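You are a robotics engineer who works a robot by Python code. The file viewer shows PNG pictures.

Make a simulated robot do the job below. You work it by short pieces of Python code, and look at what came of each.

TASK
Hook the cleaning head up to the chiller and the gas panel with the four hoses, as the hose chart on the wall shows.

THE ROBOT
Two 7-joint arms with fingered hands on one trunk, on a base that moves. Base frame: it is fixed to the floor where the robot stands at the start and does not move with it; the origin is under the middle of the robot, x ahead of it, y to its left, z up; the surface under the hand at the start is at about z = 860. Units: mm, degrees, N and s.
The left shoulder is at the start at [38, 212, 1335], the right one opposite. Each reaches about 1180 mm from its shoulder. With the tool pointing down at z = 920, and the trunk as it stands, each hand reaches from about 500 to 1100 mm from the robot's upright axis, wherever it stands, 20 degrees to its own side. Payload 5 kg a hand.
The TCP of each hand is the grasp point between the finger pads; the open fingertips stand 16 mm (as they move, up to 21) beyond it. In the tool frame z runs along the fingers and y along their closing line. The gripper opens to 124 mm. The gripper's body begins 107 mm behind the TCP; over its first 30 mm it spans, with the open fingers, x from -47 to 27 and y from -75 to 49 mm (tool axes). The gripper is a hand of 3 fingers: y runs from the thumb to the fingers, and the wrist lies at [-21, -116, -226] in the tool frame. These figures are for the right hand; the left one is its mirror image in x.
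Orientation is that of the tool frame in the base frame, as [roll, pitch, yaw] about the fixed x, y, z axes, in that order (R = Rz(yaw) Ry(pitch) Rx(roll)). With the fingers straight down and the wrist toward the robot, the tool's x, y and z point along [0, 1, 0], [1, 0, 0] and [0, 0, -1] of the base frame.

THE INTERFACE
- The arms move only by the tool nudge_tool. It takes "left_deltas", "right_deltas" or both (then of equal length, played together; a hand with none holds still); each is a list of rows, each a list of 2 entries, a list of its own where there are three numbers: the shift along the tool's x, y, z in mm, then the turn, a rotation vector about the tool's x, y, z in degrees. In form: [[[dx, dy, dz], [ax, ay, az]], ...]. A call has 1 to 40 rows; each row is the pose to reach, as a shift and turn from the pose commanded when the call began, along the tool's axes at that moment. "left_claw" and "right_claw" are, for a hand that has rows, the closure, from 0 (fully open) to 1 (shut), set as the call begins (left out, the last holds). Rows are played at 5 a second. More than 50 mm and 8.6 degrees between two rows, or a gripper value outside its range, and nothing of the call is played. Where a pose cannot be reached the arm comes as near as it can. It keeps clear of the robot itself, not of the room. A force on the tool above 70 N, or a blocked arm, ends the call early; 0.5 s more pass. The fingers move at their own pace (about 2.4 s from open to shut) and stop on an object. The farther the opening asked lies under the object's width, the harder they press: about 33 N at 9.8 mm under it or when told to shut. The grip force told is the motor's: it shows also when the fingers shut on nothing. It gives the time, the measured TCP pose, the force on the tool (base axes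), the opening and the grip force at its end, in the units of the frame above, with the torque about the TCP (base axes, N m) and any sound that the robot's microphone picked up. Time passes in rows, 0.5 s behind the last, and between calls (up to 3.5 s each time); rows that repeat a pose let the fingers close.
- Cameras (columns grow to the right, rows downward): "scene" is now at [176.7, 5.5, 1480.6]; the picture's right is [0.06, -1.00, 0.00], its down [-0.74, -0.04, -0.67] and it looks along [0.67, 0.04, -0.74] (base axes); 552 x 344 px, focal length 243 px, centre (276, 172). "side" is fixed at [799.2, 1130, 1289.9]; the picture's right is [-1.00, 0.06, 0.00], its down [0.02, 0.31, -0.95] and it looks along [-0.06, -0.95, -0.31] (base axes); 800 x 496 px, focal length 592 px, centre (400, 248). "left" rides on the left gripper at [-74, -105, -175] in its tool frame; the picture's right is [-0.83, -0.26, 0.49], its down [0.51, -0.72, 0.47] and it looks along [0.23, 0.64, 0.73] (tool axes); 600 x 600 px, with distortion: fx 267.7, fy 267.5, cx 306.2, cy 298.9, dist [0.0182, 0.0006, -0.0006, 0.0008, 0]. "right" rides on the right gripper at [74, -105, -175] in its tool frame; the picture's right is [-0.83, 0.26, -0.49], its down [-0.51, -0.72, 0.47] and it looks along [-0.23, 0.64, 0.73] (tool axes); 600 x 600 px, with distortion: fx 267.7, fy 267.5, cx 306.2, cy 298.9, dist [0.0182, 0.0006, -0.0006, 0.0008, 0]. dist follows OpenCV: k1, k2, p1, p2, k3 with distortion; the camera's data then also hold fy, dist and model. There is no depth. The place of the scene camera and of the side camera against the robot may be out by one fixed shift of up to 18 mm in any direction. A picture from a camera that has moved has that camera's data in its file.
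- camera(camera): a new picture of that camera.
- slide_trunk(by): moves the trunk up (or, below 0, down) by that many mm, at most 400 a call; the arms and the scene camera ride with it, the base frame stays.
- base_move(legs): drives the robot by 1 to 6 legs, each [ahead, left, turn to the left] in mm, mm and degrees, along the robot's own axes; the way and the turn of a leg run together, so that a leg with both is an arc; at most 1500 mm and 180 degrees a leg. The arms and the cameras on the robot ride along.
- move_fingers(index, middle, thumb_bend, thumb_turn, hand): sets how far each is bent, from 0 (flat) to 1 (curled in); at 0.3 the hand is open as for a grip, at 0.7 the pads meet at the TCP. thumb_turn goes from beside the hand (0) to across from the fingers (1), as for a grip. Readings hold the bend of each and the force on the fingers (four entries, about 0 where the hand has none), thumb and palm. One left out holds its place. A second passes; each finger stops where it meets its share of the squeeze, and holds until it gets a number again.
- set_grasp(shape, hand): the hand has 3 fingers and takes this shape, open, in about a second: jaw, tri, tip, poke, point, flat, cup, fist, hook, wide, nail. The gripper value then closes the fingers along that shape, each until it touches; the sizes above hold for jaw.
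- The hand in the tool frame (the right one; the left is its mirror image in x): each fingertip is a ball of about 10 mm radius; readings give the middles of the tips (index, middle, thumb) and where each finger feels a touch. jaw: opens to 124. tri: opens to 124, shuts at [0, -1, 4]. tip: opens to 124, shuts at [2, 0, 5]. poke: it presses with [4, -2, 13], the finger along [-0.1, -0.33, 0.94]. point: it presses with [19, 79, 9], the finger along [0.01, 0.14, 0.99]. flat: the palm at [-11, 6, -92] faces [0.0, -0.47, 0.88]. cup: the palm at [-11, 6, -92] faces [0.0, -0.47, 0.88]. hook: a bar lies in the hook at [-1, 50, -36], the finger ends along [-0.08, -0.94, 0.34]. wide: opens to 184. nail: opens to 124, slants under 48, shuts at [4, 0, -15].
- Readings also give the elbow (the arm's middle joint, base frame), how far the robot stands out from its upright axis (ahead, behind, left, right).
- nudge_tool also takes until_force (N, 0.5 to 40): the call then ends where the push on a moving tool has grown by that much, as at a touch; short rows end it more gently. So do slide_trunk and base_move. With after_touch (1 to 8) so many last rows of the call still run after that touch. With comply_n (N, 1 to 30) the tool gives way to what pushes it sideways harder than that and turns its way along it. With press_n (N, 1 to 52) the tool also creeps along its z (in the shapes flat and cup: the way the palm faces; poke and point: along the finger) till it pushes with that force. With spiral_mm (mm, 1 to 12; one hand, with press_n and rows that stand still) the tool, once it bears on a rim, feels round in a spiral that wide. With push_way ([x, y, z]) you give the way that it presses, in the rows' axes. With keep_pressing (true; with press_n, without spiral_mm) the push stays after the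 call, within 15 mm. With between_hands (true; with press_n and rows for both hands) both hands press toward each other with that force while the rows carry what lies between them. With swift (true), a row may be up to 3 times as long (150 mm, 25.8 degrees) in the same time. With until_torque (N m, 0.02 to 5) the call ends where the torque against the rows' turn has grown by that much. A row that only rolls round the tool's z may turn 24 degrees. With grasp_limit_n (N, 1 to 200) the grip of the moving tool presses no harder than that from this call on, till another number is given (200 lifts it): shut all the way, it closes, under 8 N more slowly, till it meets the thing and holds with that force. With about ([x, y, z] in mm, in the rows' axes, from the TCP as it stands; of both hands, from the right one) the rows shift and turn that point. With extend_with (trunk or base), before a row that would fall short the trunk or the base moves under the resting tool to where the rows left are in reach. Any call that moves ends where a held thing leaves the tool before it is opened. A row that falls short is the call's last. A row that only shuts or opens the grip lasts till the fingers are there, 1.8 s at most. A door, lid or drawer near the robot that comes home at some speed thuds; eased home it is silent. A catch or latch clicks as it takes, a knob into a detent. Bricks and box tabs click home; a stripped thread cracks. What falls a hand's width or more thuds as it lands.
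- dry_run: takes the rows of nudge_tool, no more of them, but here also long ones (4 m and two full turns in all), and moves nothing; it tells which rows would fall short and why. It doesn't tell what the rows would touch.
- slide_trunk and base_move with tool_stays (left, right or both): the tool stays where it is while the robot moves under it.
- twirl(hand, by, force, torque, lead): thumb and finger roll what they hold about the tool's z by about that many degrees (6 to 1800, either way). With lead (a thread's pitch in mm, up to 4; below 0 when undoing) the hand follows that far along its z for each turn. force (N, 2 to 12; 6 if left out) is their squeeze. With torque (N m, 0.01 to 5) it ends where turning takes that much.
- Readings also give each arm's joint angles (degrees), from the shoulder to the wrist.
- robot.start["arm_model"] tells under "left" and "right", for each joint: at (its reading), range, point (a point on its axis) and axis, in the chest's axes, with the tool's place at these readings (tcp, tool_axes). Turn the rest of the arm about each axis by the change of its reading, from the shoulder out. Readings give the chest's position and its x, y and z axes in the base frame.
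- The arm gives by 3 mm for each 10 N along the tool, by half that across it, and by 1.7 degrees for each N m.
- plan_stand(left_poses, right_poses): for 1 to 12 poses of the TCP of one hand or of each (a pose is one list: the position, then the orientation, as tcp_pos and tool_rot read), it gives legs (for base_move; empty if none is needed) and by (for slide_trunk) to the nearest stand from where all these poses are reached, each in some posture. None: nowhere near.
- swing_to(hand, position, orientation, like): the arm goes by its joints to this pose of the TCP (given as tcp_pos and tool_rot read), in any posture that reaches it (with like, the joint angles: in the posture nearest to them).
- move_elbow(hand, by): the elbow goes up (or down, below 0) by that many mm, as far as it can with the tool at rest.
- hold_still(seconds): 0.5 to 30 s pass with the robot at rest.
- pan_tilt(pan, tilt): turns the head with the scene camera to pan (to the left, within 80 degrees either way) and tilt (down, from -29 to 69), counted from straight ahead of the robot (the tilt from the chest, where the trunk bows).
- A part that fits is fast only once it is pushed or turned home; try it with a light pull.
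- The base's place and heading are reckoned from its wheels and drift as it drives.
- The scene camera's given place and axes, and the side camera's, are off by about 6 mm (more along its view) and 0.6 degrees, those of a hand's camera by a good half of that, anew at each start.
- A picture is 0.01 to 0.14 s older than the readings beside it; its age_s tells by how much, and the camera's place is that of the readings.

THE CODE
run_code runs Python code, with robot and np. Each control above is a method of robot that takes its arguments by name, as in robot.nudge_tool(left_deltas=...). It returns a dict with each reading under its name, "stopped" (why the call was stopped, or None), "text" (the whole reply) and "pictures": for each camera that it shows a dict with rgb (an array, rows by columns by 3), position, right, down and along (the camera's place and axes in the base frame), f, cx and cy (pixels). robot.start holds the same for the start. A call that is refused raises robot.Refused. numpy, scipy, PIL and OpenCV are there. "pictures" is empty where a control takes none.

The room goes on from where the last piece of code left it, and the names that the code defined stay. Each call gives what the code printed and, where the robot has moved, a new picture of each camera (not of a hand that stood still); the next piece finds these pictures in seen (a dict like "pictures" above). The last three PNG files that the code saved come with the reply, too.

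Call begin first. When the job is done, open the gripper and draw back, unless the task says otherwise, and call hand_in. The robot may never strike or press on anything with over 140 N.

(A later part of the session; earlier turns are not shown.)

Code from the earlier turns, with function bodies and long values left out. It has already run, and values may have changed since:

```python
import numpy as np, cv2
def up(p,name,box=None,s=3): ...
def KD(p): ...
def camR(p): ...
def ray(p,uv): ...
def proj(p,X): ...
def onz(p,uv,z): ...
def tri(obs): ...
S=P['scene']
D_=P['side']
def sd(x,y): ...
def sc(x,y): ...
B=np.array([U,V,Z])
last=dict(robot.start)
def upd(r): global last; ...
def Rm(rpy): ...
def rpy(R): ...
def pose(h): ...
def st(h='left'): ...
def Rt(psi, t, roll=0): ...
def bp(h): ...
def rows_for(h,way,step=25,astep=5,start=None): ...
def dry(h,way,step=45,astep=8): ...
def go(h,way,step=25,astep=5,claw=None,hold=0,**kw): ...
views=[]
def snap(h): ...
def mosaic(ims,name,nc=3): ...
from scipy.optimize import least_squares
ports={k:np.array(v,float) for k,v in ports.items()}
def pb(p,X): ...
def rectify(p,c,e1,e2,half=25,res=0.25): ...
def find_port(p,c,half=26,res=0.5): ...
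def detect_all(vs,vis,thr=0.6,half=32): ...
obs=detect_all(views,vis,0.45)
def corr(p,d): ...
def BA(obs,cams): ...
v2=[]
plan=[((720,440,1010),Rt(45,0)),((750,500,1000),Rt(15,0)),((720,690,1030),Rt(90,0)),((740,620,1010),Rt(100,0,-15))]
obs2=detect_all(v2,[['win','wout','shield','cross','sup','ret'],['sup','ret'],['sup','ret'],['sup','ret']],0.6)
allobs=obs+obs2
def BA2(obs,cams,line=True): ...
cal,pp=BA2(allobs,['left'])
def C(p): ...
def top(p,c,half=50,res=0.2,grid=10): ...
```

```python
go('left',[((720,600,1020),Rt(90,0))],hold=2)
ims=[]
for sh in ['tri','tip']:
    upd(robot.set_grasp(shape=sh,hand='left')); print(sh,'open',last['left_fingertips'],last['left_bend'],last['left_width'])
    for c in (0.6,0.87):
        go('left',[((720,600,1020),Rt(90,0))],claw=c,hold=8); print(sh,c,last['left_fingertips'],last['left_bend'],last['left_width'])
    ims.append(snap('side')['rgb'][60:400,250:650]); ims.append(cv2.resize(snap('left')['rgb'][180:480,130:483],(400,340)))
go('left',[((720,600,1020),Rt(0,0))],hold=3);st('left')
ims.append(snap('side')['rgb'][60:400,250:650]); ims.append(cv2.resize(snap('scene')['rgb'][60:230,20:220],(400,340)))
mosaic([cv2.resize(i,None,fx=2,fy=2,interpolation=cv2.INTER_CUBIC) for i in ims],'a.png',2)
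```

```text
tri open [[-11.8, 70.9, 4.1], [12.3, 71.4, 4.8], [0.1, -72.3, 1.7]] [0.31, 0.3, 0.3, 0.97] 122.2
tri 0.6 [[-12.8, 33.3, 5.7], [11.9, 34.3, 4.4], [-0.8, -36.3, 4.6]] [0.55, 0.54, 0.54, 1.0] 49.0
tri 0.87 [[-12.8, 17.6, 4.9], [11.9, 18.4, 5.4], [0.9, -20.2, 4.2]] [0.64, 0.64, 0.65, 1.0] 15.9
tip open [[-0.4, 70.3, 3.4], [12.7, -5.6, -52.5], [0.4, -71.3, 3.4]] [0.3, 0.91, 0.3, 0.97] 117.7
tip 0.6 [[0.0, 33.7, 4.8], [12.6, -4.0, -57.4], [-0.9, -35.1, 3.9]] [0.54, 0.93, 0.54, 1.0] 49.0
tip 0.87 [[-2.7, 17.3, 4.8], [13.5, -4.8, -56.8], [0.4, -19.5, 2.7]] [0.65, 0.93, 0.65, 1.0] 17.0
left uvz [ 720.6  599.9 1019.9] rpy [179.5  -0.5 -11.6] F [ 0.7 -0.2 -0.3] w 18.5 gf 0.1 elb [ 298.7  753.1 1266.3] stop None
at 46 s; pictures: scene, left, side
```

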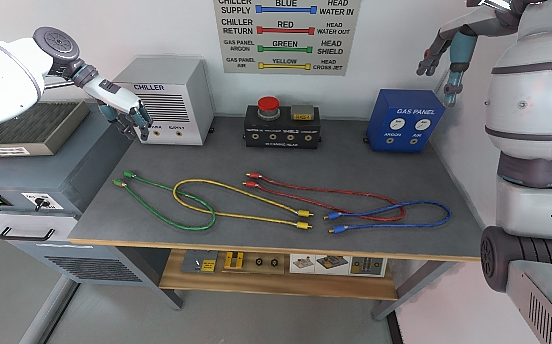

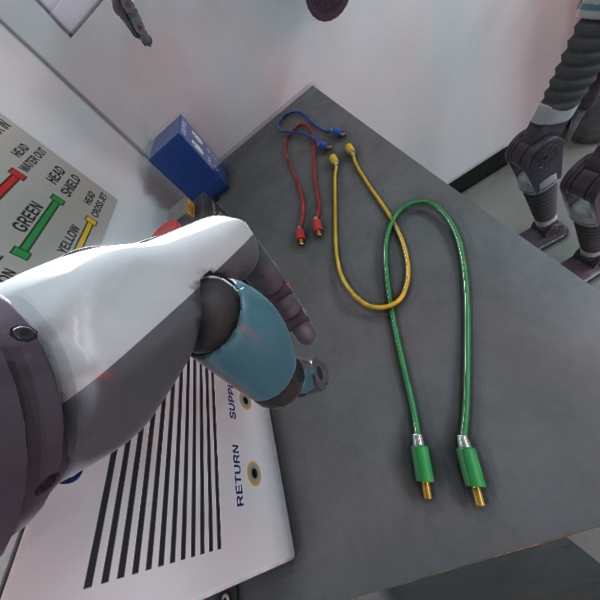

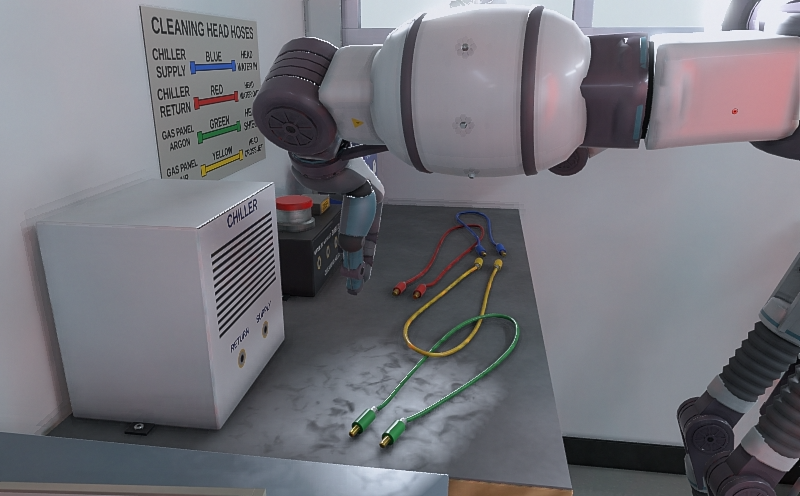

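View /workdir/runs/start0/a.png

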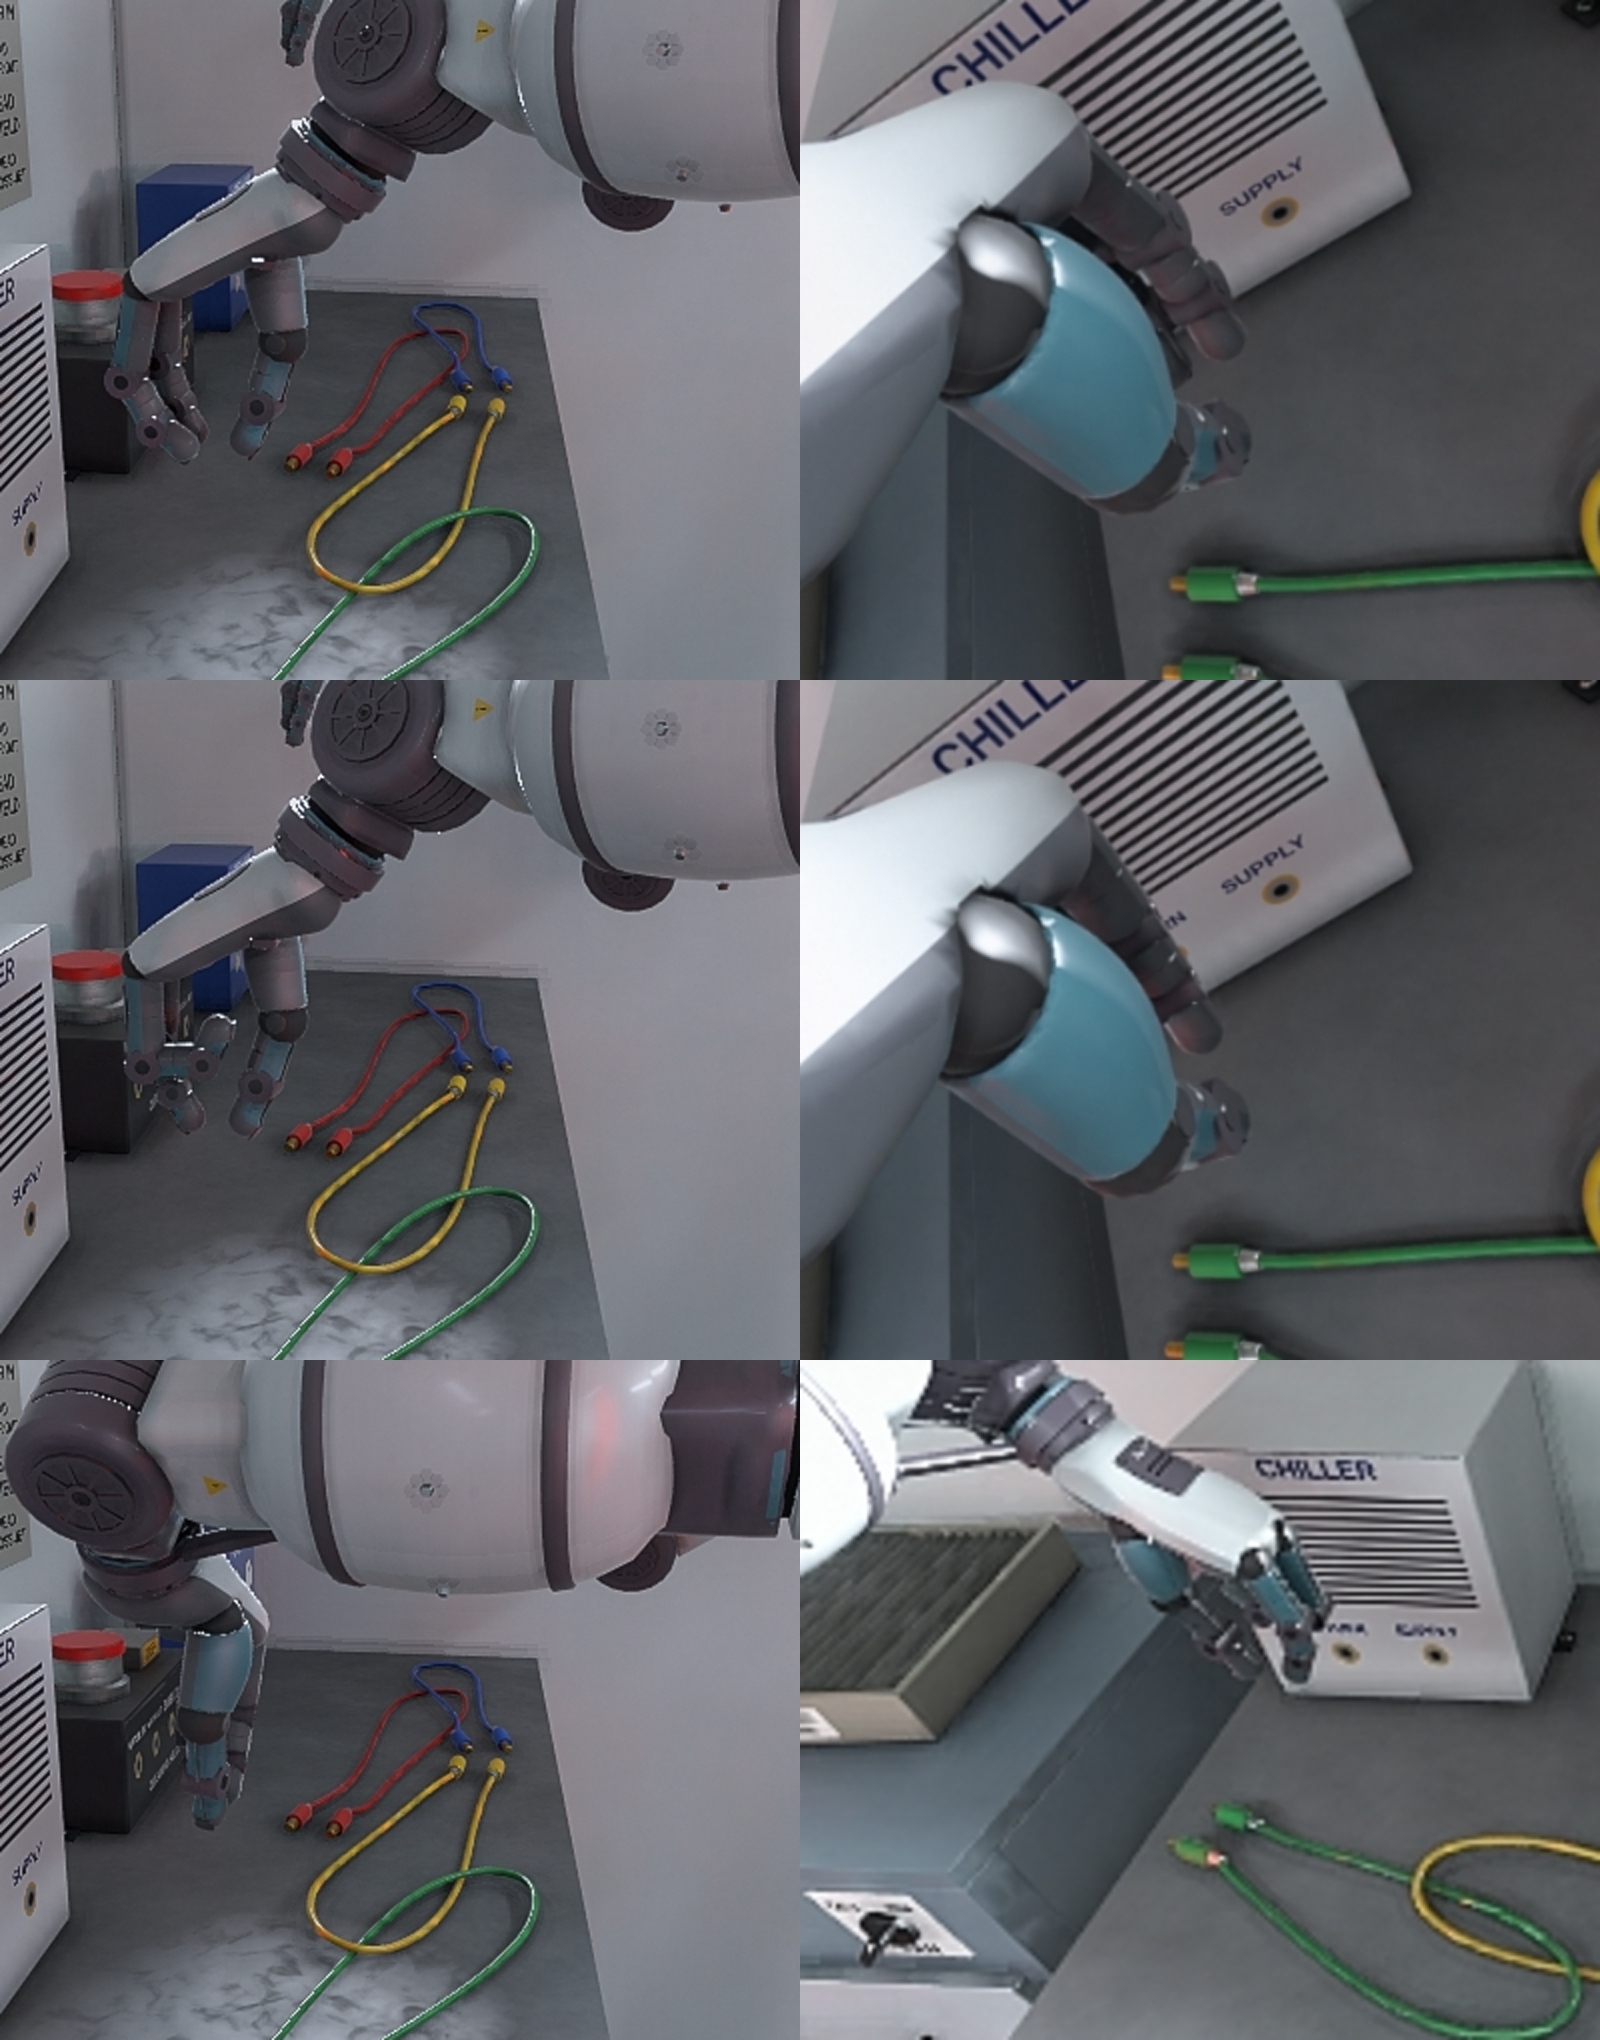

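```python
from scipy.optimize import minimize
PARTS=lambda col:[(-15,15,8.0),(15,28.5,4.5 if col in'rb' else 3.5),(-25,-15,4.75)]
def colmask(rgb,col):
    x=rgb.astype(float)+8;r,g,b=x[...,0],x[...,1],x[...,2];s=r+g+b
    if col=='r': m=(r-np.maximum(g,b))/s/0.25
    elif col=='g': m=(g-np.maximum(r,b))/s/0.13
    elif col=='b': m=(b-np.maximum(r,g))/s/0.22
    else: m=(np.minimum(r,g)-b)/s/0.24
    return np.clip(m,0,1)
def rays_b(p,x0,y0,x1,y1,ss=3):
    xs=x0-.5+(np.arange((x1-x0)*ss)+.5)/ss;ys=y0-.5+(np.arange((y1-y0)*ss)+.5)/ss
    a,b=np.meshgrid(xs,ys);K,D=KD(p)
    n=cv2.undistortPoints(np.stack([a,b],-1).reshape(-1,1,2),K,D)[:,0]
    d=np.c_[n,np.ones(len(n))]@camR(p).T@B.T;d/=np.linalg.norm(d,axis=1)[:,None]
    return B@p['position'],d.reshape(len(ys),len(xs),3)
def hit(o,d,c,a,s0,s1,r):
    oc=o-c;da=d@a;oa=oc@a;dp=d-da[...,None]*a;op=oc-oa*a
    A=(dp*dp).sum(-1);Bq=dp@op;Cq=op@op-r*r;di=Bq*Bq-A*Cq;sq=np.sqrt(np.maximum(di,0))
    t0=(-Bq-sq)/A;t1=(-Bq+sq)/A;da=np.where(abs(da)<1e-9,1e-9,da)
    ta=(s0-oa)/da;tb=(s1-oa)/da;lo=np.maximum(t0,np.minimum(ta,tb));hi=np.minimum(t1,np.maximum(ta,tb))
    return np.where((di>0)&(lo<hi),lo,np.inf)
def render(o,d,c,a,col):
    T=np.stack([hit(o,d,c,a,*q) for q in PARTS(col)]);return np.where(np.isfinite(T.min(0)),T.argmin(0)+1,0)
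def ax(psi,el=0): psi,el=np.radians([psi,el]);return np.array([np.cos(psi)*np.cos(el),np.sin(psi)*np.cos(el),np.sin(el)])
def box_of(p,c,rad=32):
    uv=pb(p,c);dist=np.linalg.norm(B@p['position']-c);k=int(rad*p['f']/dist*1.25)+3;H,W=p['rgb'].shape[:2]
    return max(0,int(uv[0])-k),max(0,int(uv[1])-k),min(W,int(uv[0])+k),min(H,int(uv[1])+k)
def overlay(p,c,a,col,size=500,rad=40):
    p=C(p);bx=box_of(p,c,rad);ss=max(2,int(np.ceil(size/(bx[2]-bx[0]))));o,d=rays_b(p,*bx,ss);lab=render(o,d,np.array(c,float),a,col).astype(np.uint8)
    im=cv2.resize(p['rgb'][bx[1]:bx[3],bx[0]:bx[2]],None,fx=ss,fy=ss,interpolation=cv2.INTER_CUBIC)
    e=(lab!=np.roll(lab,1,0))|(lab!=np.roll(lab,1,1));im[e]=(0,255,255)
    return cv2.resize(im,(size,size),interpolation=cv2.INTER_AREA)
def fit_plug(vs,col,c,psi,fz=False,fel=False):
    c=np.array(c,float);el=0
    for it in range(2):
        dat=[]
        for p in vs:
            p=C(p);bx=box_of(p,c);o,d=rays_b(p,*bx,3);m=colmask(p['rgb'][bx[1]:bx[3],bx[0]:bx[2]],col)
            w=np.isfinite(hit(o,d,c,ax(psi,el),-22,22,14))[1::3,1::3]
            dat.append((o,d,m,w))
        def unpack(x): return c+[x[0],x[1],x[3] if fz else 0],psi+x[2]*3,el+(x[4]*3 if fel else 0)
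        def f(x):
            cc,ps,e=unpack(x);r=[]
            for o,d,m,w in dat:
                lab=render(o,d,cc,ax(ps,e),col);k=((lab==1)|((lab==2)&(col=='y'))).astype(np.float32)
                k=cv2.GaussianBlur(cv2.resize(k,m.shape[::-1],interpolation=cv2.INTER_AREA),(0,0),0.7);r.append((k-m)[w])
            return np.concatenate(r)
        n=5 if fel else 4 if fz else 3
        x=np.zeros(n)
        for _ in range(10):
            J=np.array([(f(x+e)-f(x-e))/1.0 for e in np.eye(n)*0.5]).T
            dx=-np.linalg.solve(J.T@J+1e-2*np.eye(n),J.T@f(x));x+=np.clip(dx*1.2,-3,3)
            if abs(dx).max()<0.03:break
        rms=f(x).std();c,psi,el=unpack(x)
    return c,psi,el,rms
plugs={}
ims=[]
for n,vs,c,psi in [('r1',[views[0],views[1],views[2],v2[0]],(717,261,869),81),('r2',[views[0],views[1],views[2],v2[0]],(678,268,869),81),('g1',[v2[2],views[1]],(697,683,869),70),('g2',[v2[2],v2[3],views[1]],(659,697,869),72),('b1',[views[4],views[5]],(571,14,869),107),('y1',[views[2],views[4],views[5],v2[0]],(577,102,869),-96),('y2',[views[4],views[5]],(537,107,869),-96)]:
    c,psi,el,rms=fit_plug(vs,n[0],c,psi,fz=True);print(n,c,round(psi,1),round(rms,3));plugs[n]=(c,psi)
    ims.append(overlay(vs[0],c,ax(psi),n[0],300));ims.append(overlay(vs[-1],c,ax(psi),n[0],300))
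mosaic(ims,'a1.png',5)
```

```text
r1 [717.3 261.8 867.5] 79.0 0.168
r2 [678.9 269.5 867.9] 79.8 0.155
g1 [697.7 682.8 867.4] 70.4 0.164
g2 [659.9 697.4 867. ] 71.3 0.169
b1 [574.4  15.2 860.4] 107.6 0.149
y1 [576.6 101.1 866.2] -96.3 0.195
y2 [536.9 106.4 863.7] -97.2 0.173
at 46 s; pictures: a1.png
```

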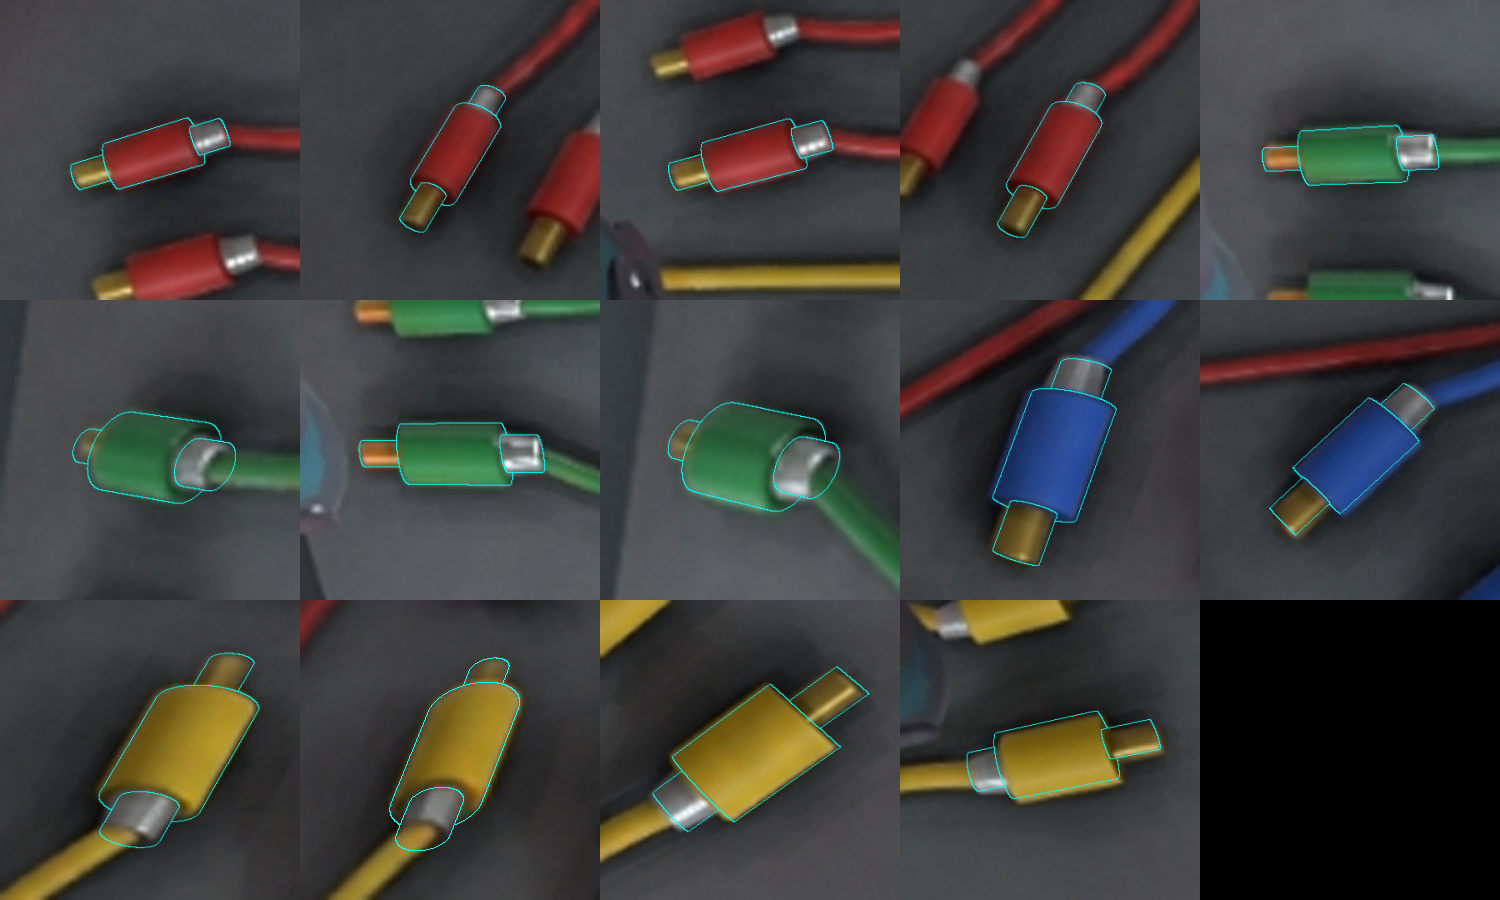

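```python
sv=snap('side')
# coarse offset first
man={'ret':(241.5,358),'sup':(264.7,329),'win':(318.7,262.3),'wout':(327.7,251.7),'shield':(335.7,242),'cross':(342.7,233),'argon':(368.3,200.7),'air':(374.3,193.7)}
def fitcam(p,pts,prior=(15,15,15,.6,.6,.6)):
    s=least_squares(lambda d:np.concatenate([(pb(corr(p,d),X)-uv)/sg for X,uv,sg in pts]+[d/np.array(prior)]),np.zeros(6),loss='soft_l1')
    print('cam',s.x.round(2).tolist());print([(pb(corr(p,s.x),X)-uv).round(1).tolist() for X,uv,sg in pts]);return s.x
pts=[(ports[n],np.array(uv),0.7) for n,uv in man.items()]
pts+=[(plugs[n][0],np.array(sd(*uv)),1.5) for n,uv in [('g1',(643,900)),('g2',(733,935)),('r1',(750,503)),('r2',(810,511))]]
cal['side']=fitcam(sv,pts)
pts=[]
for n in ['ret','sup','win','wout','shield','cross']:
    uv,c,s=find_port(C(sv),ports[n],20);print(n,uv,c-ports[n],s);pts.append((ports[n],uv,0.3))
for n in ['g1','g2','r1','r2','y1']:
    c0=plugs[n][0].copy();c0[2]=867.6
    c,psi,el,rms=fit_plug([sv],n[0],c0,plugs[n][1]);print(n,c-c0,psi,rms);pts.append((c0,pb(C(sv),c),0.4))
cal['side']=fitcam(sv,pts)
mosaic([overlay(sv,plugs[n][0],ax(plugs[n][1]),n[0],400) for n in ['g1','g2','r1','r2']],'a2.png',4)
st('right')
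for p_,R in [((700,-100,1150),Rt(90,0)),((720,-60,1120),Rt(125,0))]: print(dry('right',[(p_,R)]))
```

```text
cam [-2.74, 12.07, -4.98, -0.08, -0.64, -0.02]
[[0.0, 0.0], [0.1, 0.2], [0.1, 0.0], [-0.1, -0.2], [-0.1, -0.4], [0.1, -0.2], [0.0, 0.3], [-0.2, 0.2], [-0.0, 0.9], [-0.4, -0.4], [0.1, 0.2], [0.2, -0.0]]
ret [241.6 357.8] [ 0.  -0.2  0.1] 0.8194129
sup [264.9 328.8] [ 0.  -0.4  0.3] 0.7576909
win [318.8 262.3] [0.  0.2 0.1] 0.59641975
wout [327.5 251.3] [0.  0.9 0.6] 0.55690986
shield [335.4 241.6] [0.  1.1 0.4] 0.5071657
cross [342.1 226.8] [ 0.   4.  14.5] 0.03704102
g1 [0.1 1.4 0. ] 69.86033202626218 0.229457351763287
g2 [-0.6  3.   0. ] 68.90479956118419 0.2558592552371617
r1 [0.3 2.3 0. ] 75.33139721142592 0.20477331484156475
r2 [0.5 3.4 0. ] 76.87907689851818 0.24700670660380927
y1 [0.3 5.4 0. ] -96.11176440722001 0.2506398802437435
cam [-7.47, 9.44, -4.88, -0.18, -0.4, -0.52]
[[0.0, 0.0], [-0.1, 0.2], [-0.1, -0.2], [-0.0, -0.1], [-0.1, -0.2], [0.4, 5.7], [0.3, 0.2], [-0.2, -0.4], [0.0, -0.0], [0.2, -0.0], [-0.2, 0.1]]
right uvz [ 716.5 -174.8 1205.9] rpy [-180.    -0.1   78.7] F [0.9 0.8 0.3] w 123.7 gf 0.1 elb [ 366.9 -264.4 1062.6] stop None
every row is in reach
right fingertips at the last pose, as now bent (base frame): [[739.0, -239.0, 1146.0], [735.0, -263.0, 1145.0], [597.0, -220.0, 1148.0]]
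every row is in reach
right fingertips at the last pose, as now bent (base frame): [[756.0, -161.0, 1116.0], [767.0, -184.0, 1115.0], [629.0, -227.0, 1118.0]]
at 46 s; pictures: scene, side, a2.png
```

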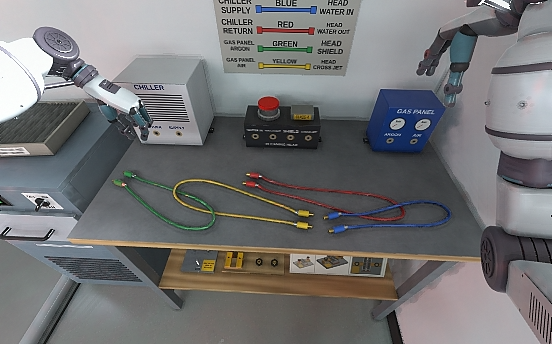

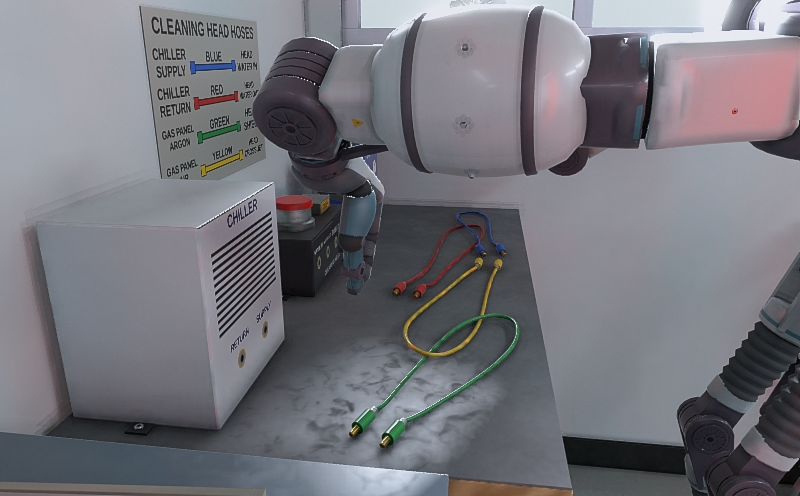

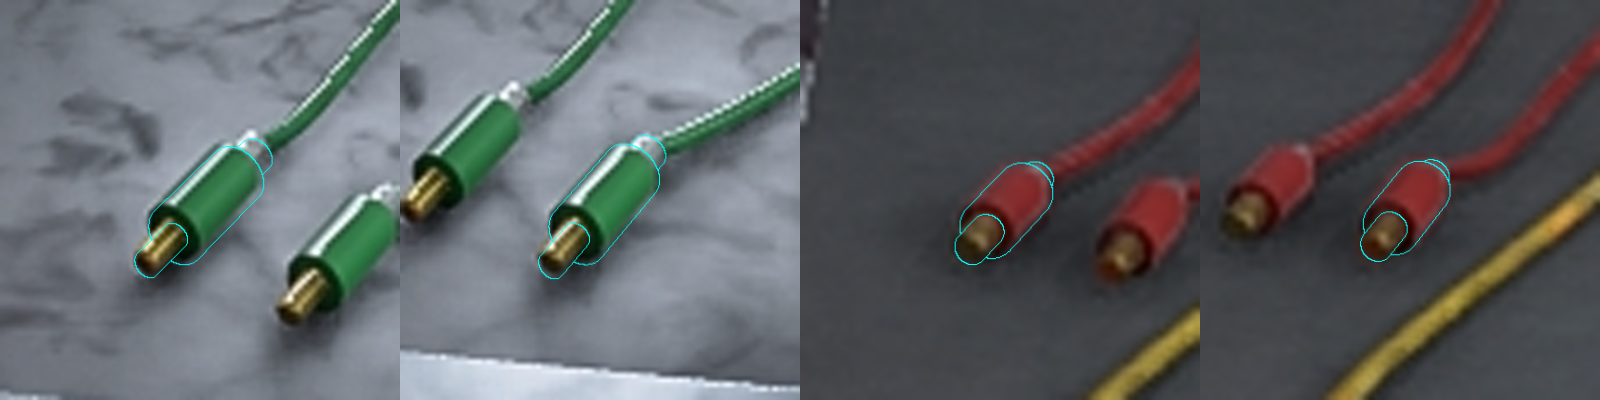

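```python
cal['side']=np.array([-2.74, 12.07, -4.98, -0.08, -0.64, -0.02])
print(last['left_fingertips'],last['left_width'])
def pinch(h='left'):
    ft=np.array(last[h+'_fingertips'],float);m=(ft[0]+ft[2])/2;y=ft[0]-ft[2];y/=np.linalg.norm(y)
    x=np.cross(y,[0,0,1.]);x/=np.linalg.norm(x);return m,np.array([x,y,np.cross(x,y)]).T
def tcp_for(c,Rp,m,Q):
    R=Rp@Q.T;return np.array(c,float)-R@m,R
go('left',[((700,450,1030),Rt(60,15))],claw=0.81,hold=2)
m0,Q0=pinch();print(m0,Q0.round(3).tolist(),last['left_fingertips'],last['left_width'])
c,psi=plugs['r1']
tp,R=tcp_for(c+[0,0,60],Rt(psi,30),m0,Q0)
print(dry('left',[(tp+[0,0,60],R),(tp,R),(tp-[0,0,60],R)]))
go('left',[(tp+[0,0,60],R),(tp,R)],hold=3);st('left');print(last['left_joint angles'])
p=snap('left');c2,psi2,_,rms=fit_plug([p],'r',c,psi);print(c2,psi2,rms)
mosaic([overlay(p,c,ax(psi),'r',600,70),overlay(snap('side'),c,ax(psi),'r',600,100)],'a3.png',2)
```

```text
[[-2.3, 17.9, 5.0], [13.5, -4.8, -56.8], [0.4, -19.5, 2.7]] 18.5
[-0.6 -1.6  3.9] [[0.998, -0.055, 0.003], [0.055, 0.997, -0.05], [-0.0, 0.05, 0.999]] [[-1.8, 20.1, 5.0], [13.5, -4.8, -56.8], [0.6, -23.4, 2.8]] 25.1
every row is in reach
left fingertips at the last pose, as now bent (base frame): [[774.0, 108.0, 866.0], [739.0, 102.0, 925.0], [733.0, 124.0, 865.0]]
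left uvz [718.8 259.9 927.9] rpy [175.4 -29.9  71.4] F [ 0.6  0.5 -0.3] w 25.1 gf 0.0 elb [ 422.7  597.9 1192.1] stop None
[86.2, 34.3, -91.3, 106.7, 21.1, -89.9, 58.4]
[716.3 261.2 867.5] 79.74494719045754 0.20454426598017703
at 52 s; pictures: scene, left, side, a3.png
```

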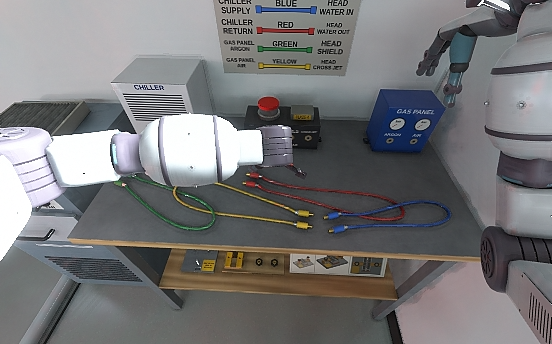

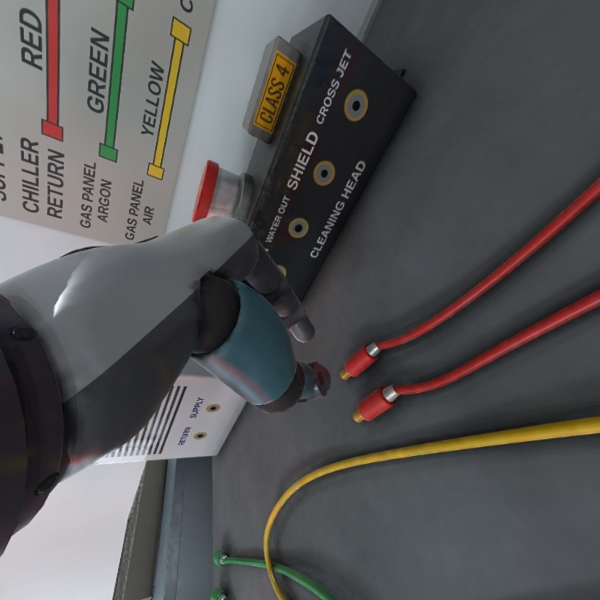

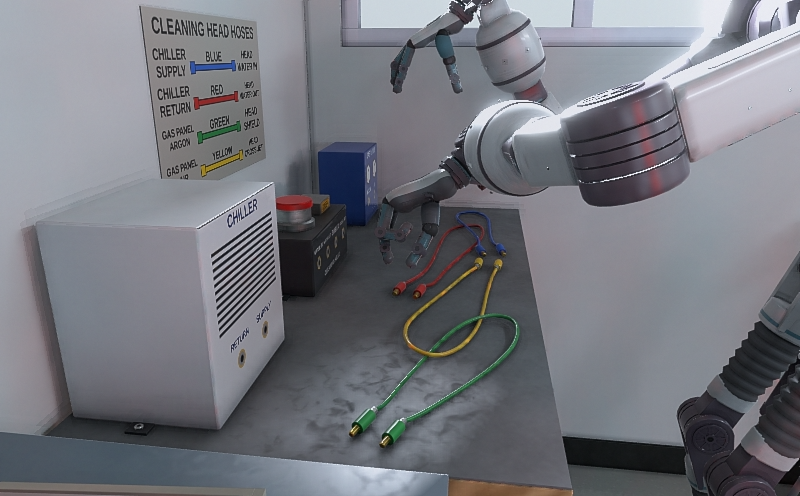

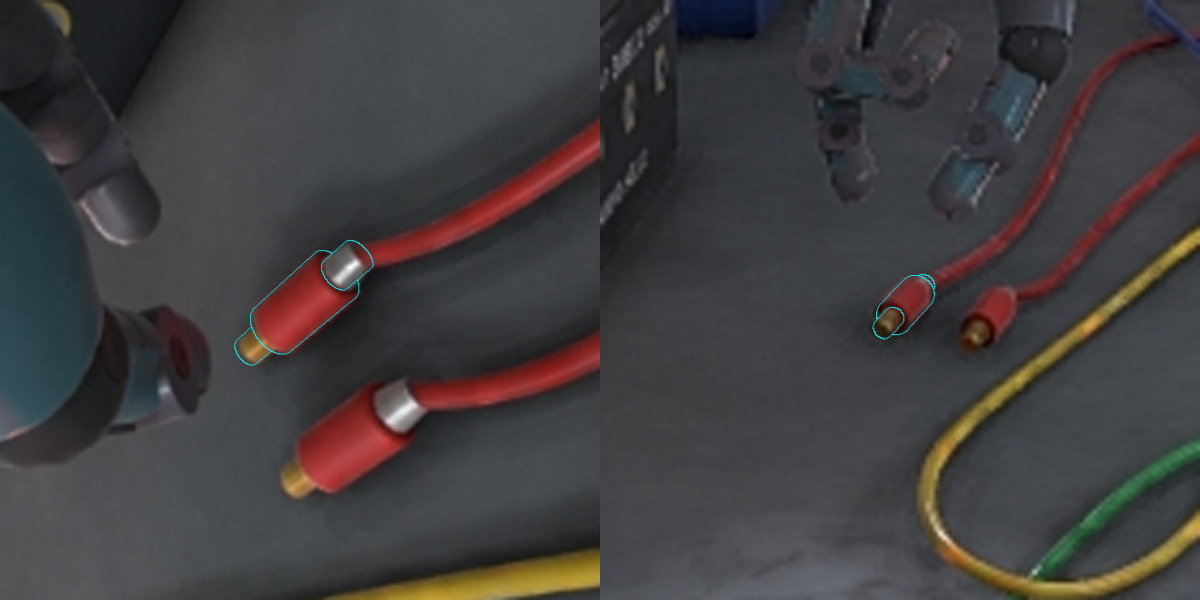

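```python
allobs+=detect_all([p],[['wout','shield','cross','sup','ret']],0.6)
c=(c+c2)/2;psi=79.4;a=ax(psi)
cg=c-3*a+[1.5,0,0]
tp,R=tcp_for([cg[0],cg[1],890],Rt(psi,30),m0,Q0)
go('left',[(tp,R)],step=15,hold=2);st()
tp,R=tcp_for([cg[0],cg[1],866],Rt(psi,30),m0,Q0)
r=go('left',[(tp,R)],step=1.5,until_force=2.5);st()
def pinch_b(h='left'):
    p_,R_=bp(h);m,Q=pinch(h);return p_+R_@m,R_@Q
def tips_b(h='left'):
    p_,R_=bp(h);return p_+np.array(last[h+'_fingertips'])@R_.T
print(tips_b(),last['left_finger forces']);print(r['text'][:600])
mosaic([overlay(snap('left'),c,a,'r',600,50),overlay(snap('side'),c,a,'r',600,60)],'a4.png',2)
```

```text
wout [298.1 227.8] [867.2 206.1 912.7] 0.97
shield [323.8 173.1] [867.6 142.8 912. ] 0.98
cross [355.7 105.3] [867.9  79.3 911.2] 0.99
sup [212.8 407.8] [864.9 546.1 916.9] 0.8
ret [199.7 435.4] [864.1 627.7 917.8] 0.77
left uvz [718.  255.1 894.7] rpy [175.3 -29.4  71.9] F [0.  0.4 0. ] w 25.1 gf 0.1 elb [ 423.4  589.7 1176.2] stop None
STOPPED stopped in row 14 (left hand): the force on the tool changed by as much as was asked; the commanded pose now lies on the row's line, as far along as the tool got
left uvz [715.9 257.5 877.8] rpy [175.6 -29.9  71.8] F [ 0.9 -0.4  1.5] w 24.9 gf 0.0 elb [ 417.1  588.5 1167.7] stop stopped in row 14 (left hand): the force on the tool changed by as much as was asked; the commanded pose now lies on the row's line, as far along as the tool got
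[[736.2 255.1 873.9]
 [704.9 242.4 933.3]
 [693.3 263.1 874.1]] [0.1, 0.0, 0.0, 0.1, 2.0, 0.1]
clock: 56.5
left_tcp_pos: [752.3, 113.5, 877.8]
left_tool_rot: [175.6, -29.9, 71.8]
left_contact_force: [0.8, -0.6, 1.5]
left_wrist_torque: [0.02, 0.04, 0.07]
left_width: 24.9
left_gripper_force: 0.0
left_shape: tip
left_bend: [0.62, 0.93, 0.62, 1.0]
left_finger forces: [0.1, 0.0, 0.0, 0.1, 2.0, 0.1]
left_fingertips: [[-1.8, 20.1, 5.0], [13.5, -4.8, -56.8], [0.6, -23.4, 2.8]]
left_touch: [-, -, [-4.3, -26.6, 15.8]]
left_joint angles: [83.1, 32.9, -92.9, 103.4, 17.9, -87.7, 60.4]
left_elbow: [523.5, 496.3, 1167.7]
right_tcp_pos: [669.0, -310.7, 1205.7]
right_tool_rot: [-180.0, -0.1, 78.7]
right
at 57 s; pictures: scene, left, side, a.png, a4.png
```

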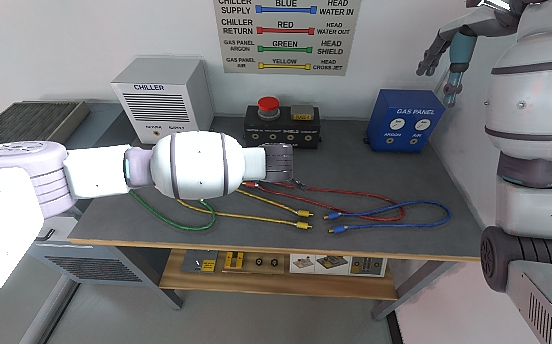

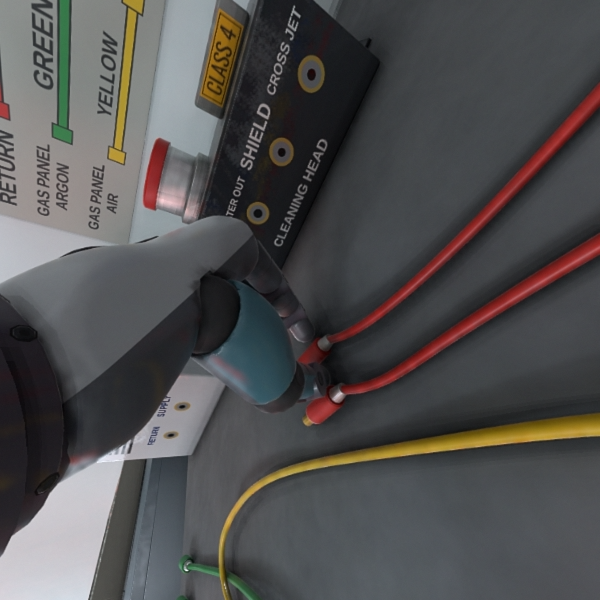

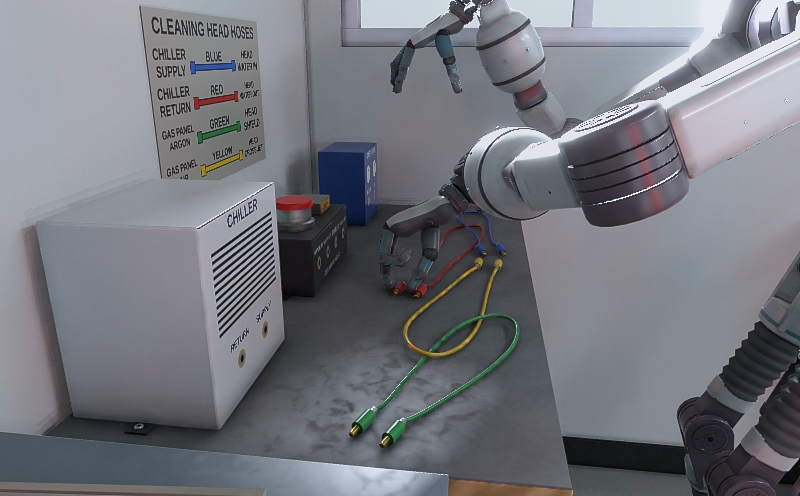

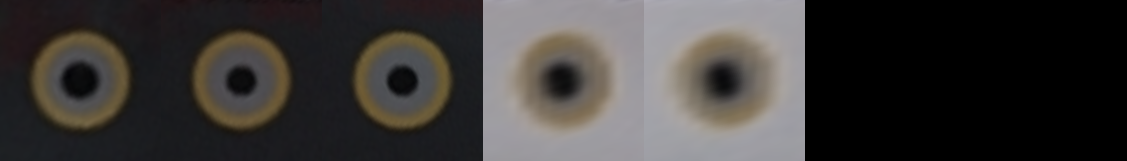

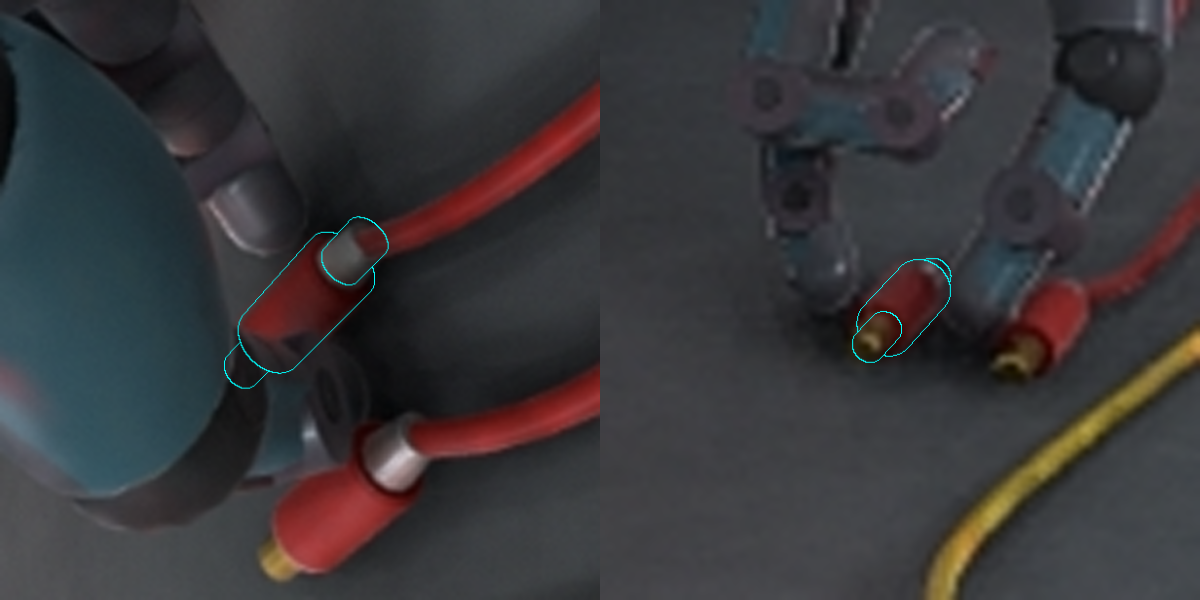

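```python
def shift(h,d,n=3,**kw):
    p_,R_=bp(h);d=np.array(d,float);k=max(1,int(np.ceil(np.linalg.norm(d)/kw.pop('step',10))))
    rows=[[(R_.T@d*i/k).tolist(),[0,0,0]] for i in range(1,k+1)];rows+=[rows[-1]]*n
    if 'claw' in kw: kw[h+'_claw']=kw.pop('claw')
    if 'way' in kw: kw['push_way']=(R_.T@np.array(kw.pop('way'),float)).tolist()
    r=upd(robot.nudge_tool(**{h+'_deltas':rows},**kw))
    if r['stopped']: print('STOPPED',r['stopped'][:200])
    return r
def fing(h='left'):
    t=[l for l in last['text'].split('\n') if l.startswith(h+'_touch') or 'sound' in l or 'heard' in l]
    print('tips',last[h+'_fingertips'],'ff',last[h+'_finger forces'],'w',last[h+'_width'],'gf',last[h+'_gripper_force'],t)
shift('left',[2,0,0.5]);st();print(tips_b())
shift('left',[0,0,0],n=8,claw=1.0,grasp_limit_n=8);st();fing();print(tips_b())
mosaic([overlay(snap('left'),c,a,'r',600,50),overlay(snap('side'),c,a,'r',600,60)],'a4.png',2)
```

```text
left uvz [719.2 257.8 878.5] rpy [175.6 -29.9  71.8] F [-0.7  0.2  1.5] w 24.9 gf 0.0 elb [ 417.5  587.3 1170.8] stop None
[[739.5 255.5 874.6]
 [708.2 242.7 934. ]
 [695.5 263.3 873. ]]
left uvz [719.1 257.  878.8] rpy [175.4 -30.   71.9] F [-0.1  0.2  0.4] w 8.9 gf 7.7 elb [ 418.1  591.1 1167.5] stop None
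tips [[-2.3, 12.6, 4.7], [12.8, -4.1, -71.0], [-0.3, -15.1, 2.7]] ff [7.3, 0.0, 0.1, 0.0, 6.9, 0.0] w 8.9 gf 7.7 ['left_touch: [[-2.7, 7.7, 6.5], -, [-2.7, -7.6, 6.9]]']
[[731.9 255.3 874.5]
 [706.5 234.2 946.2]
 [704.6 260.4 875.3]]
at 61 s; pictures: scene, left, side, a4.png
```

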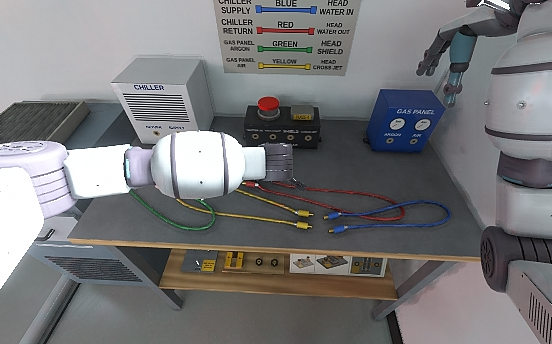

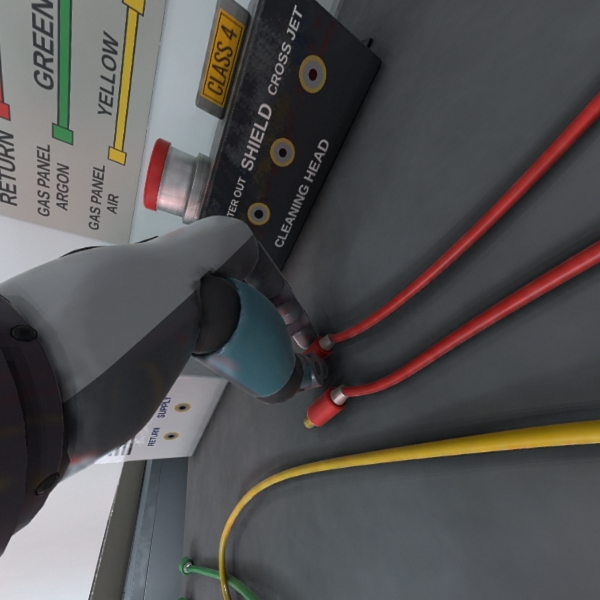

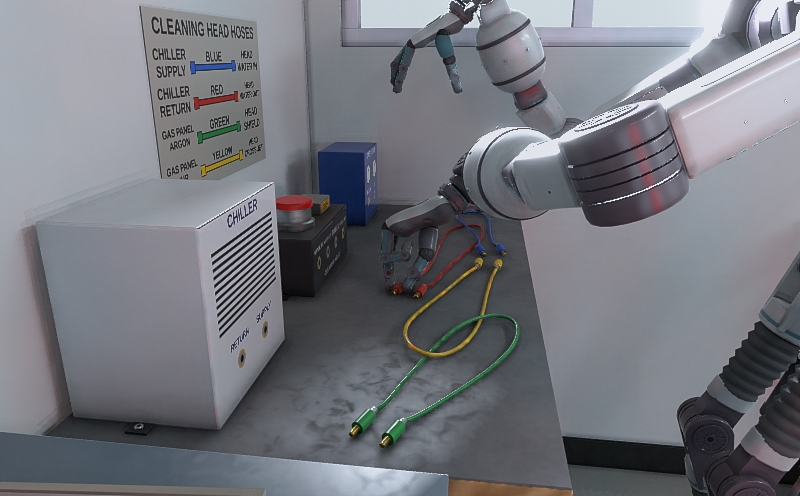

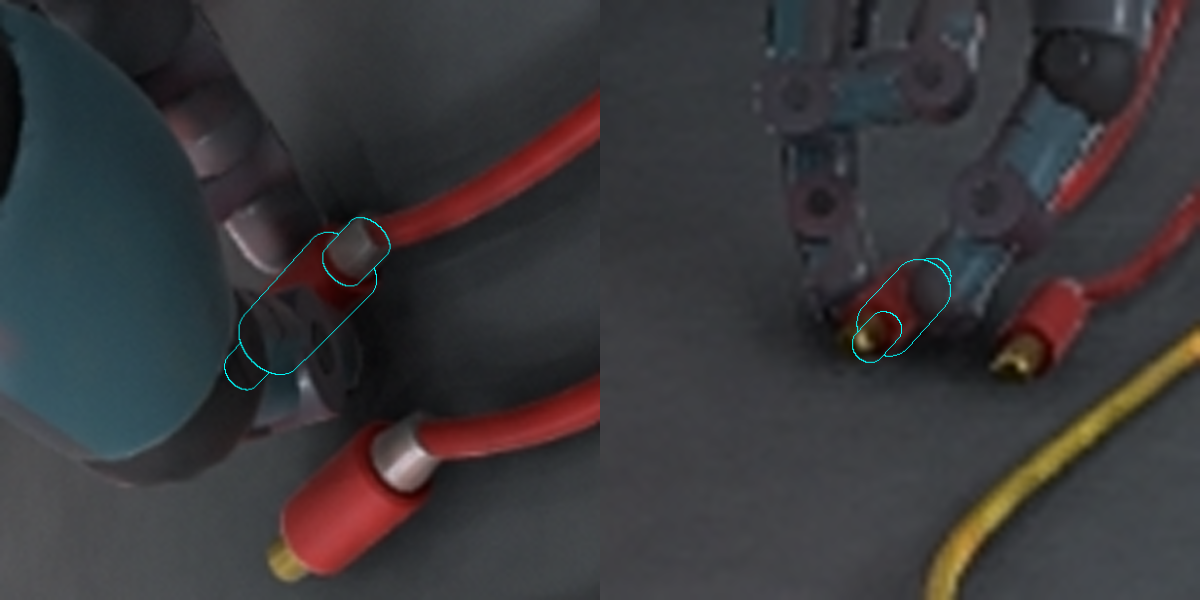

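```python
shift('left',[0,0,0],n=5,claw=1.0,grasp_limit_n=18);st();fing()
im0=overlay(snap('left'),c,a,'r',500,40)
tp0,tR0=bp('left');cin=tR0.T@(c-tp0);ain=tR0.T@a;print(cin,ain.round(3).tolist())
shift('left',[0,0,50],step=8);st();fing()
def held(h='left'):
    p_,R_=bp(h);return p_+R_@cin,R_@ain
def show(col,name,cams=('left','side'),rad=40,h='left',size=500):
    global pics
    pics={k:snap(k) for k in cams};cc,aa=held(h)
    ims=[overlay(pics[k],cc,aa,col,size,rad) for k in cams];mosaic(ims,name,len(ims));return ims
ims=show('r','a5.png',('left','side','right'))
mosaic([im0]+ims,'a5.png',2)
```

```text
left uvz [718.9 256.6 879.2] rpy [175.4 -30.   71.9] F [-0.3 -0.7  1.5] w 5.9 gf 17.6 elb [ 418.1  591.1 1167.5] stop None
tips [[-2.3, 12.6, 4.7], [13.1, -2.5, -71.5], [-0.8, -14.2, 2.7]] ff [15.7, 0.1, 0.0, 0.0, 15.7, 0.0] w 5.9 gf 17.6 ['left_touch: [[-3.9, 8.0, 7.4], -, [-1.6, -6.9, 5.5]]']
[-1.9 -3.7 12.2] [0.864, 0.024, 0.503]
left uvz [719.3 257.  928.7] rpy [175.4 -30.   71.9] F [ 0.4  0.1 -0.6] w 5.4 gf 18.1 elb [ 423.3  595.7 1190.6] stop None
tips [[-2.3, 12.6, 4.7], [13.1, -2.5, -71.5], [-0.1, -13.7, 4.2]] ff [15.5, 0.0, 0.0, 0.0, 15.4, 0.0] w 5.4 gf 18.1 ['left_touch: [[-5.0, 7.1, 6.6], -, [-2.0, -6.8, 6.1]]']
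Traceback (most recent call last):
  File "code19", line 12, in <module>
    ims=show('r','a5.png',('left','side','right'))
  File "code19", line 11, in show
    ims=[overlay(pics[k],cc,aa,col,size,rad) for k in cams];mosaic(ims,name,len(ims));return ims
         ~~~~~~~^^^^^^^^^^^^^^^^^^^^^^^^^^^^
  File "code14", line 30, in overlay
    p=C(p);bx=box_of(p,c,rad);ss=max(2,int(np.ceil(size/(bx[2]-bx[0]))));o,d=rays_b(p,*bx,ss);lab=render(o,d,np.array(c,float),a,col).astype(np.uint8)
                                                                             ~~~~~~^^^^^^^^^^
  File "code14", line 14, in rays_b
    n=cv2.undistortPoints(np.stack([a,b],-1).reshape(-1,1,2),K,D)[:,0]
      ~~~~~~~~~~~~~~~~~~~^^^^^^^^^^^^^^^^^^^^^^^^^^^^^^^^^^^^^^^^
cv2.error: OpenCV(4.12.0) /io/opencv/modules/calib3d/src/undistort.dispatch.cpp:347: error: (-215:Assertion failed) CV_IS_MAT(_src) && CV_IS_MAT(_dst) && (_src->rows == 1 || _src->cols == 1) && (_dst->rows == 1 || _dst->cols == 1) && _src->cols + _src->rows - 1 == _dst->rows + _dst->cols - 1 && (CV_MAT_TYPE(_src->type) == CV_32FC2 || CV_MAT_TYPE(_src->type) == CV_64FC2) && (CV_MAT_TYPE(_dst->type) == CV_32FC2 || CV_MAT_TYPE(_dst->type) == CV_64FC2) in function 'cvUndistortPointsInternal'
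at 64 s; pictures: scene, left, side
```

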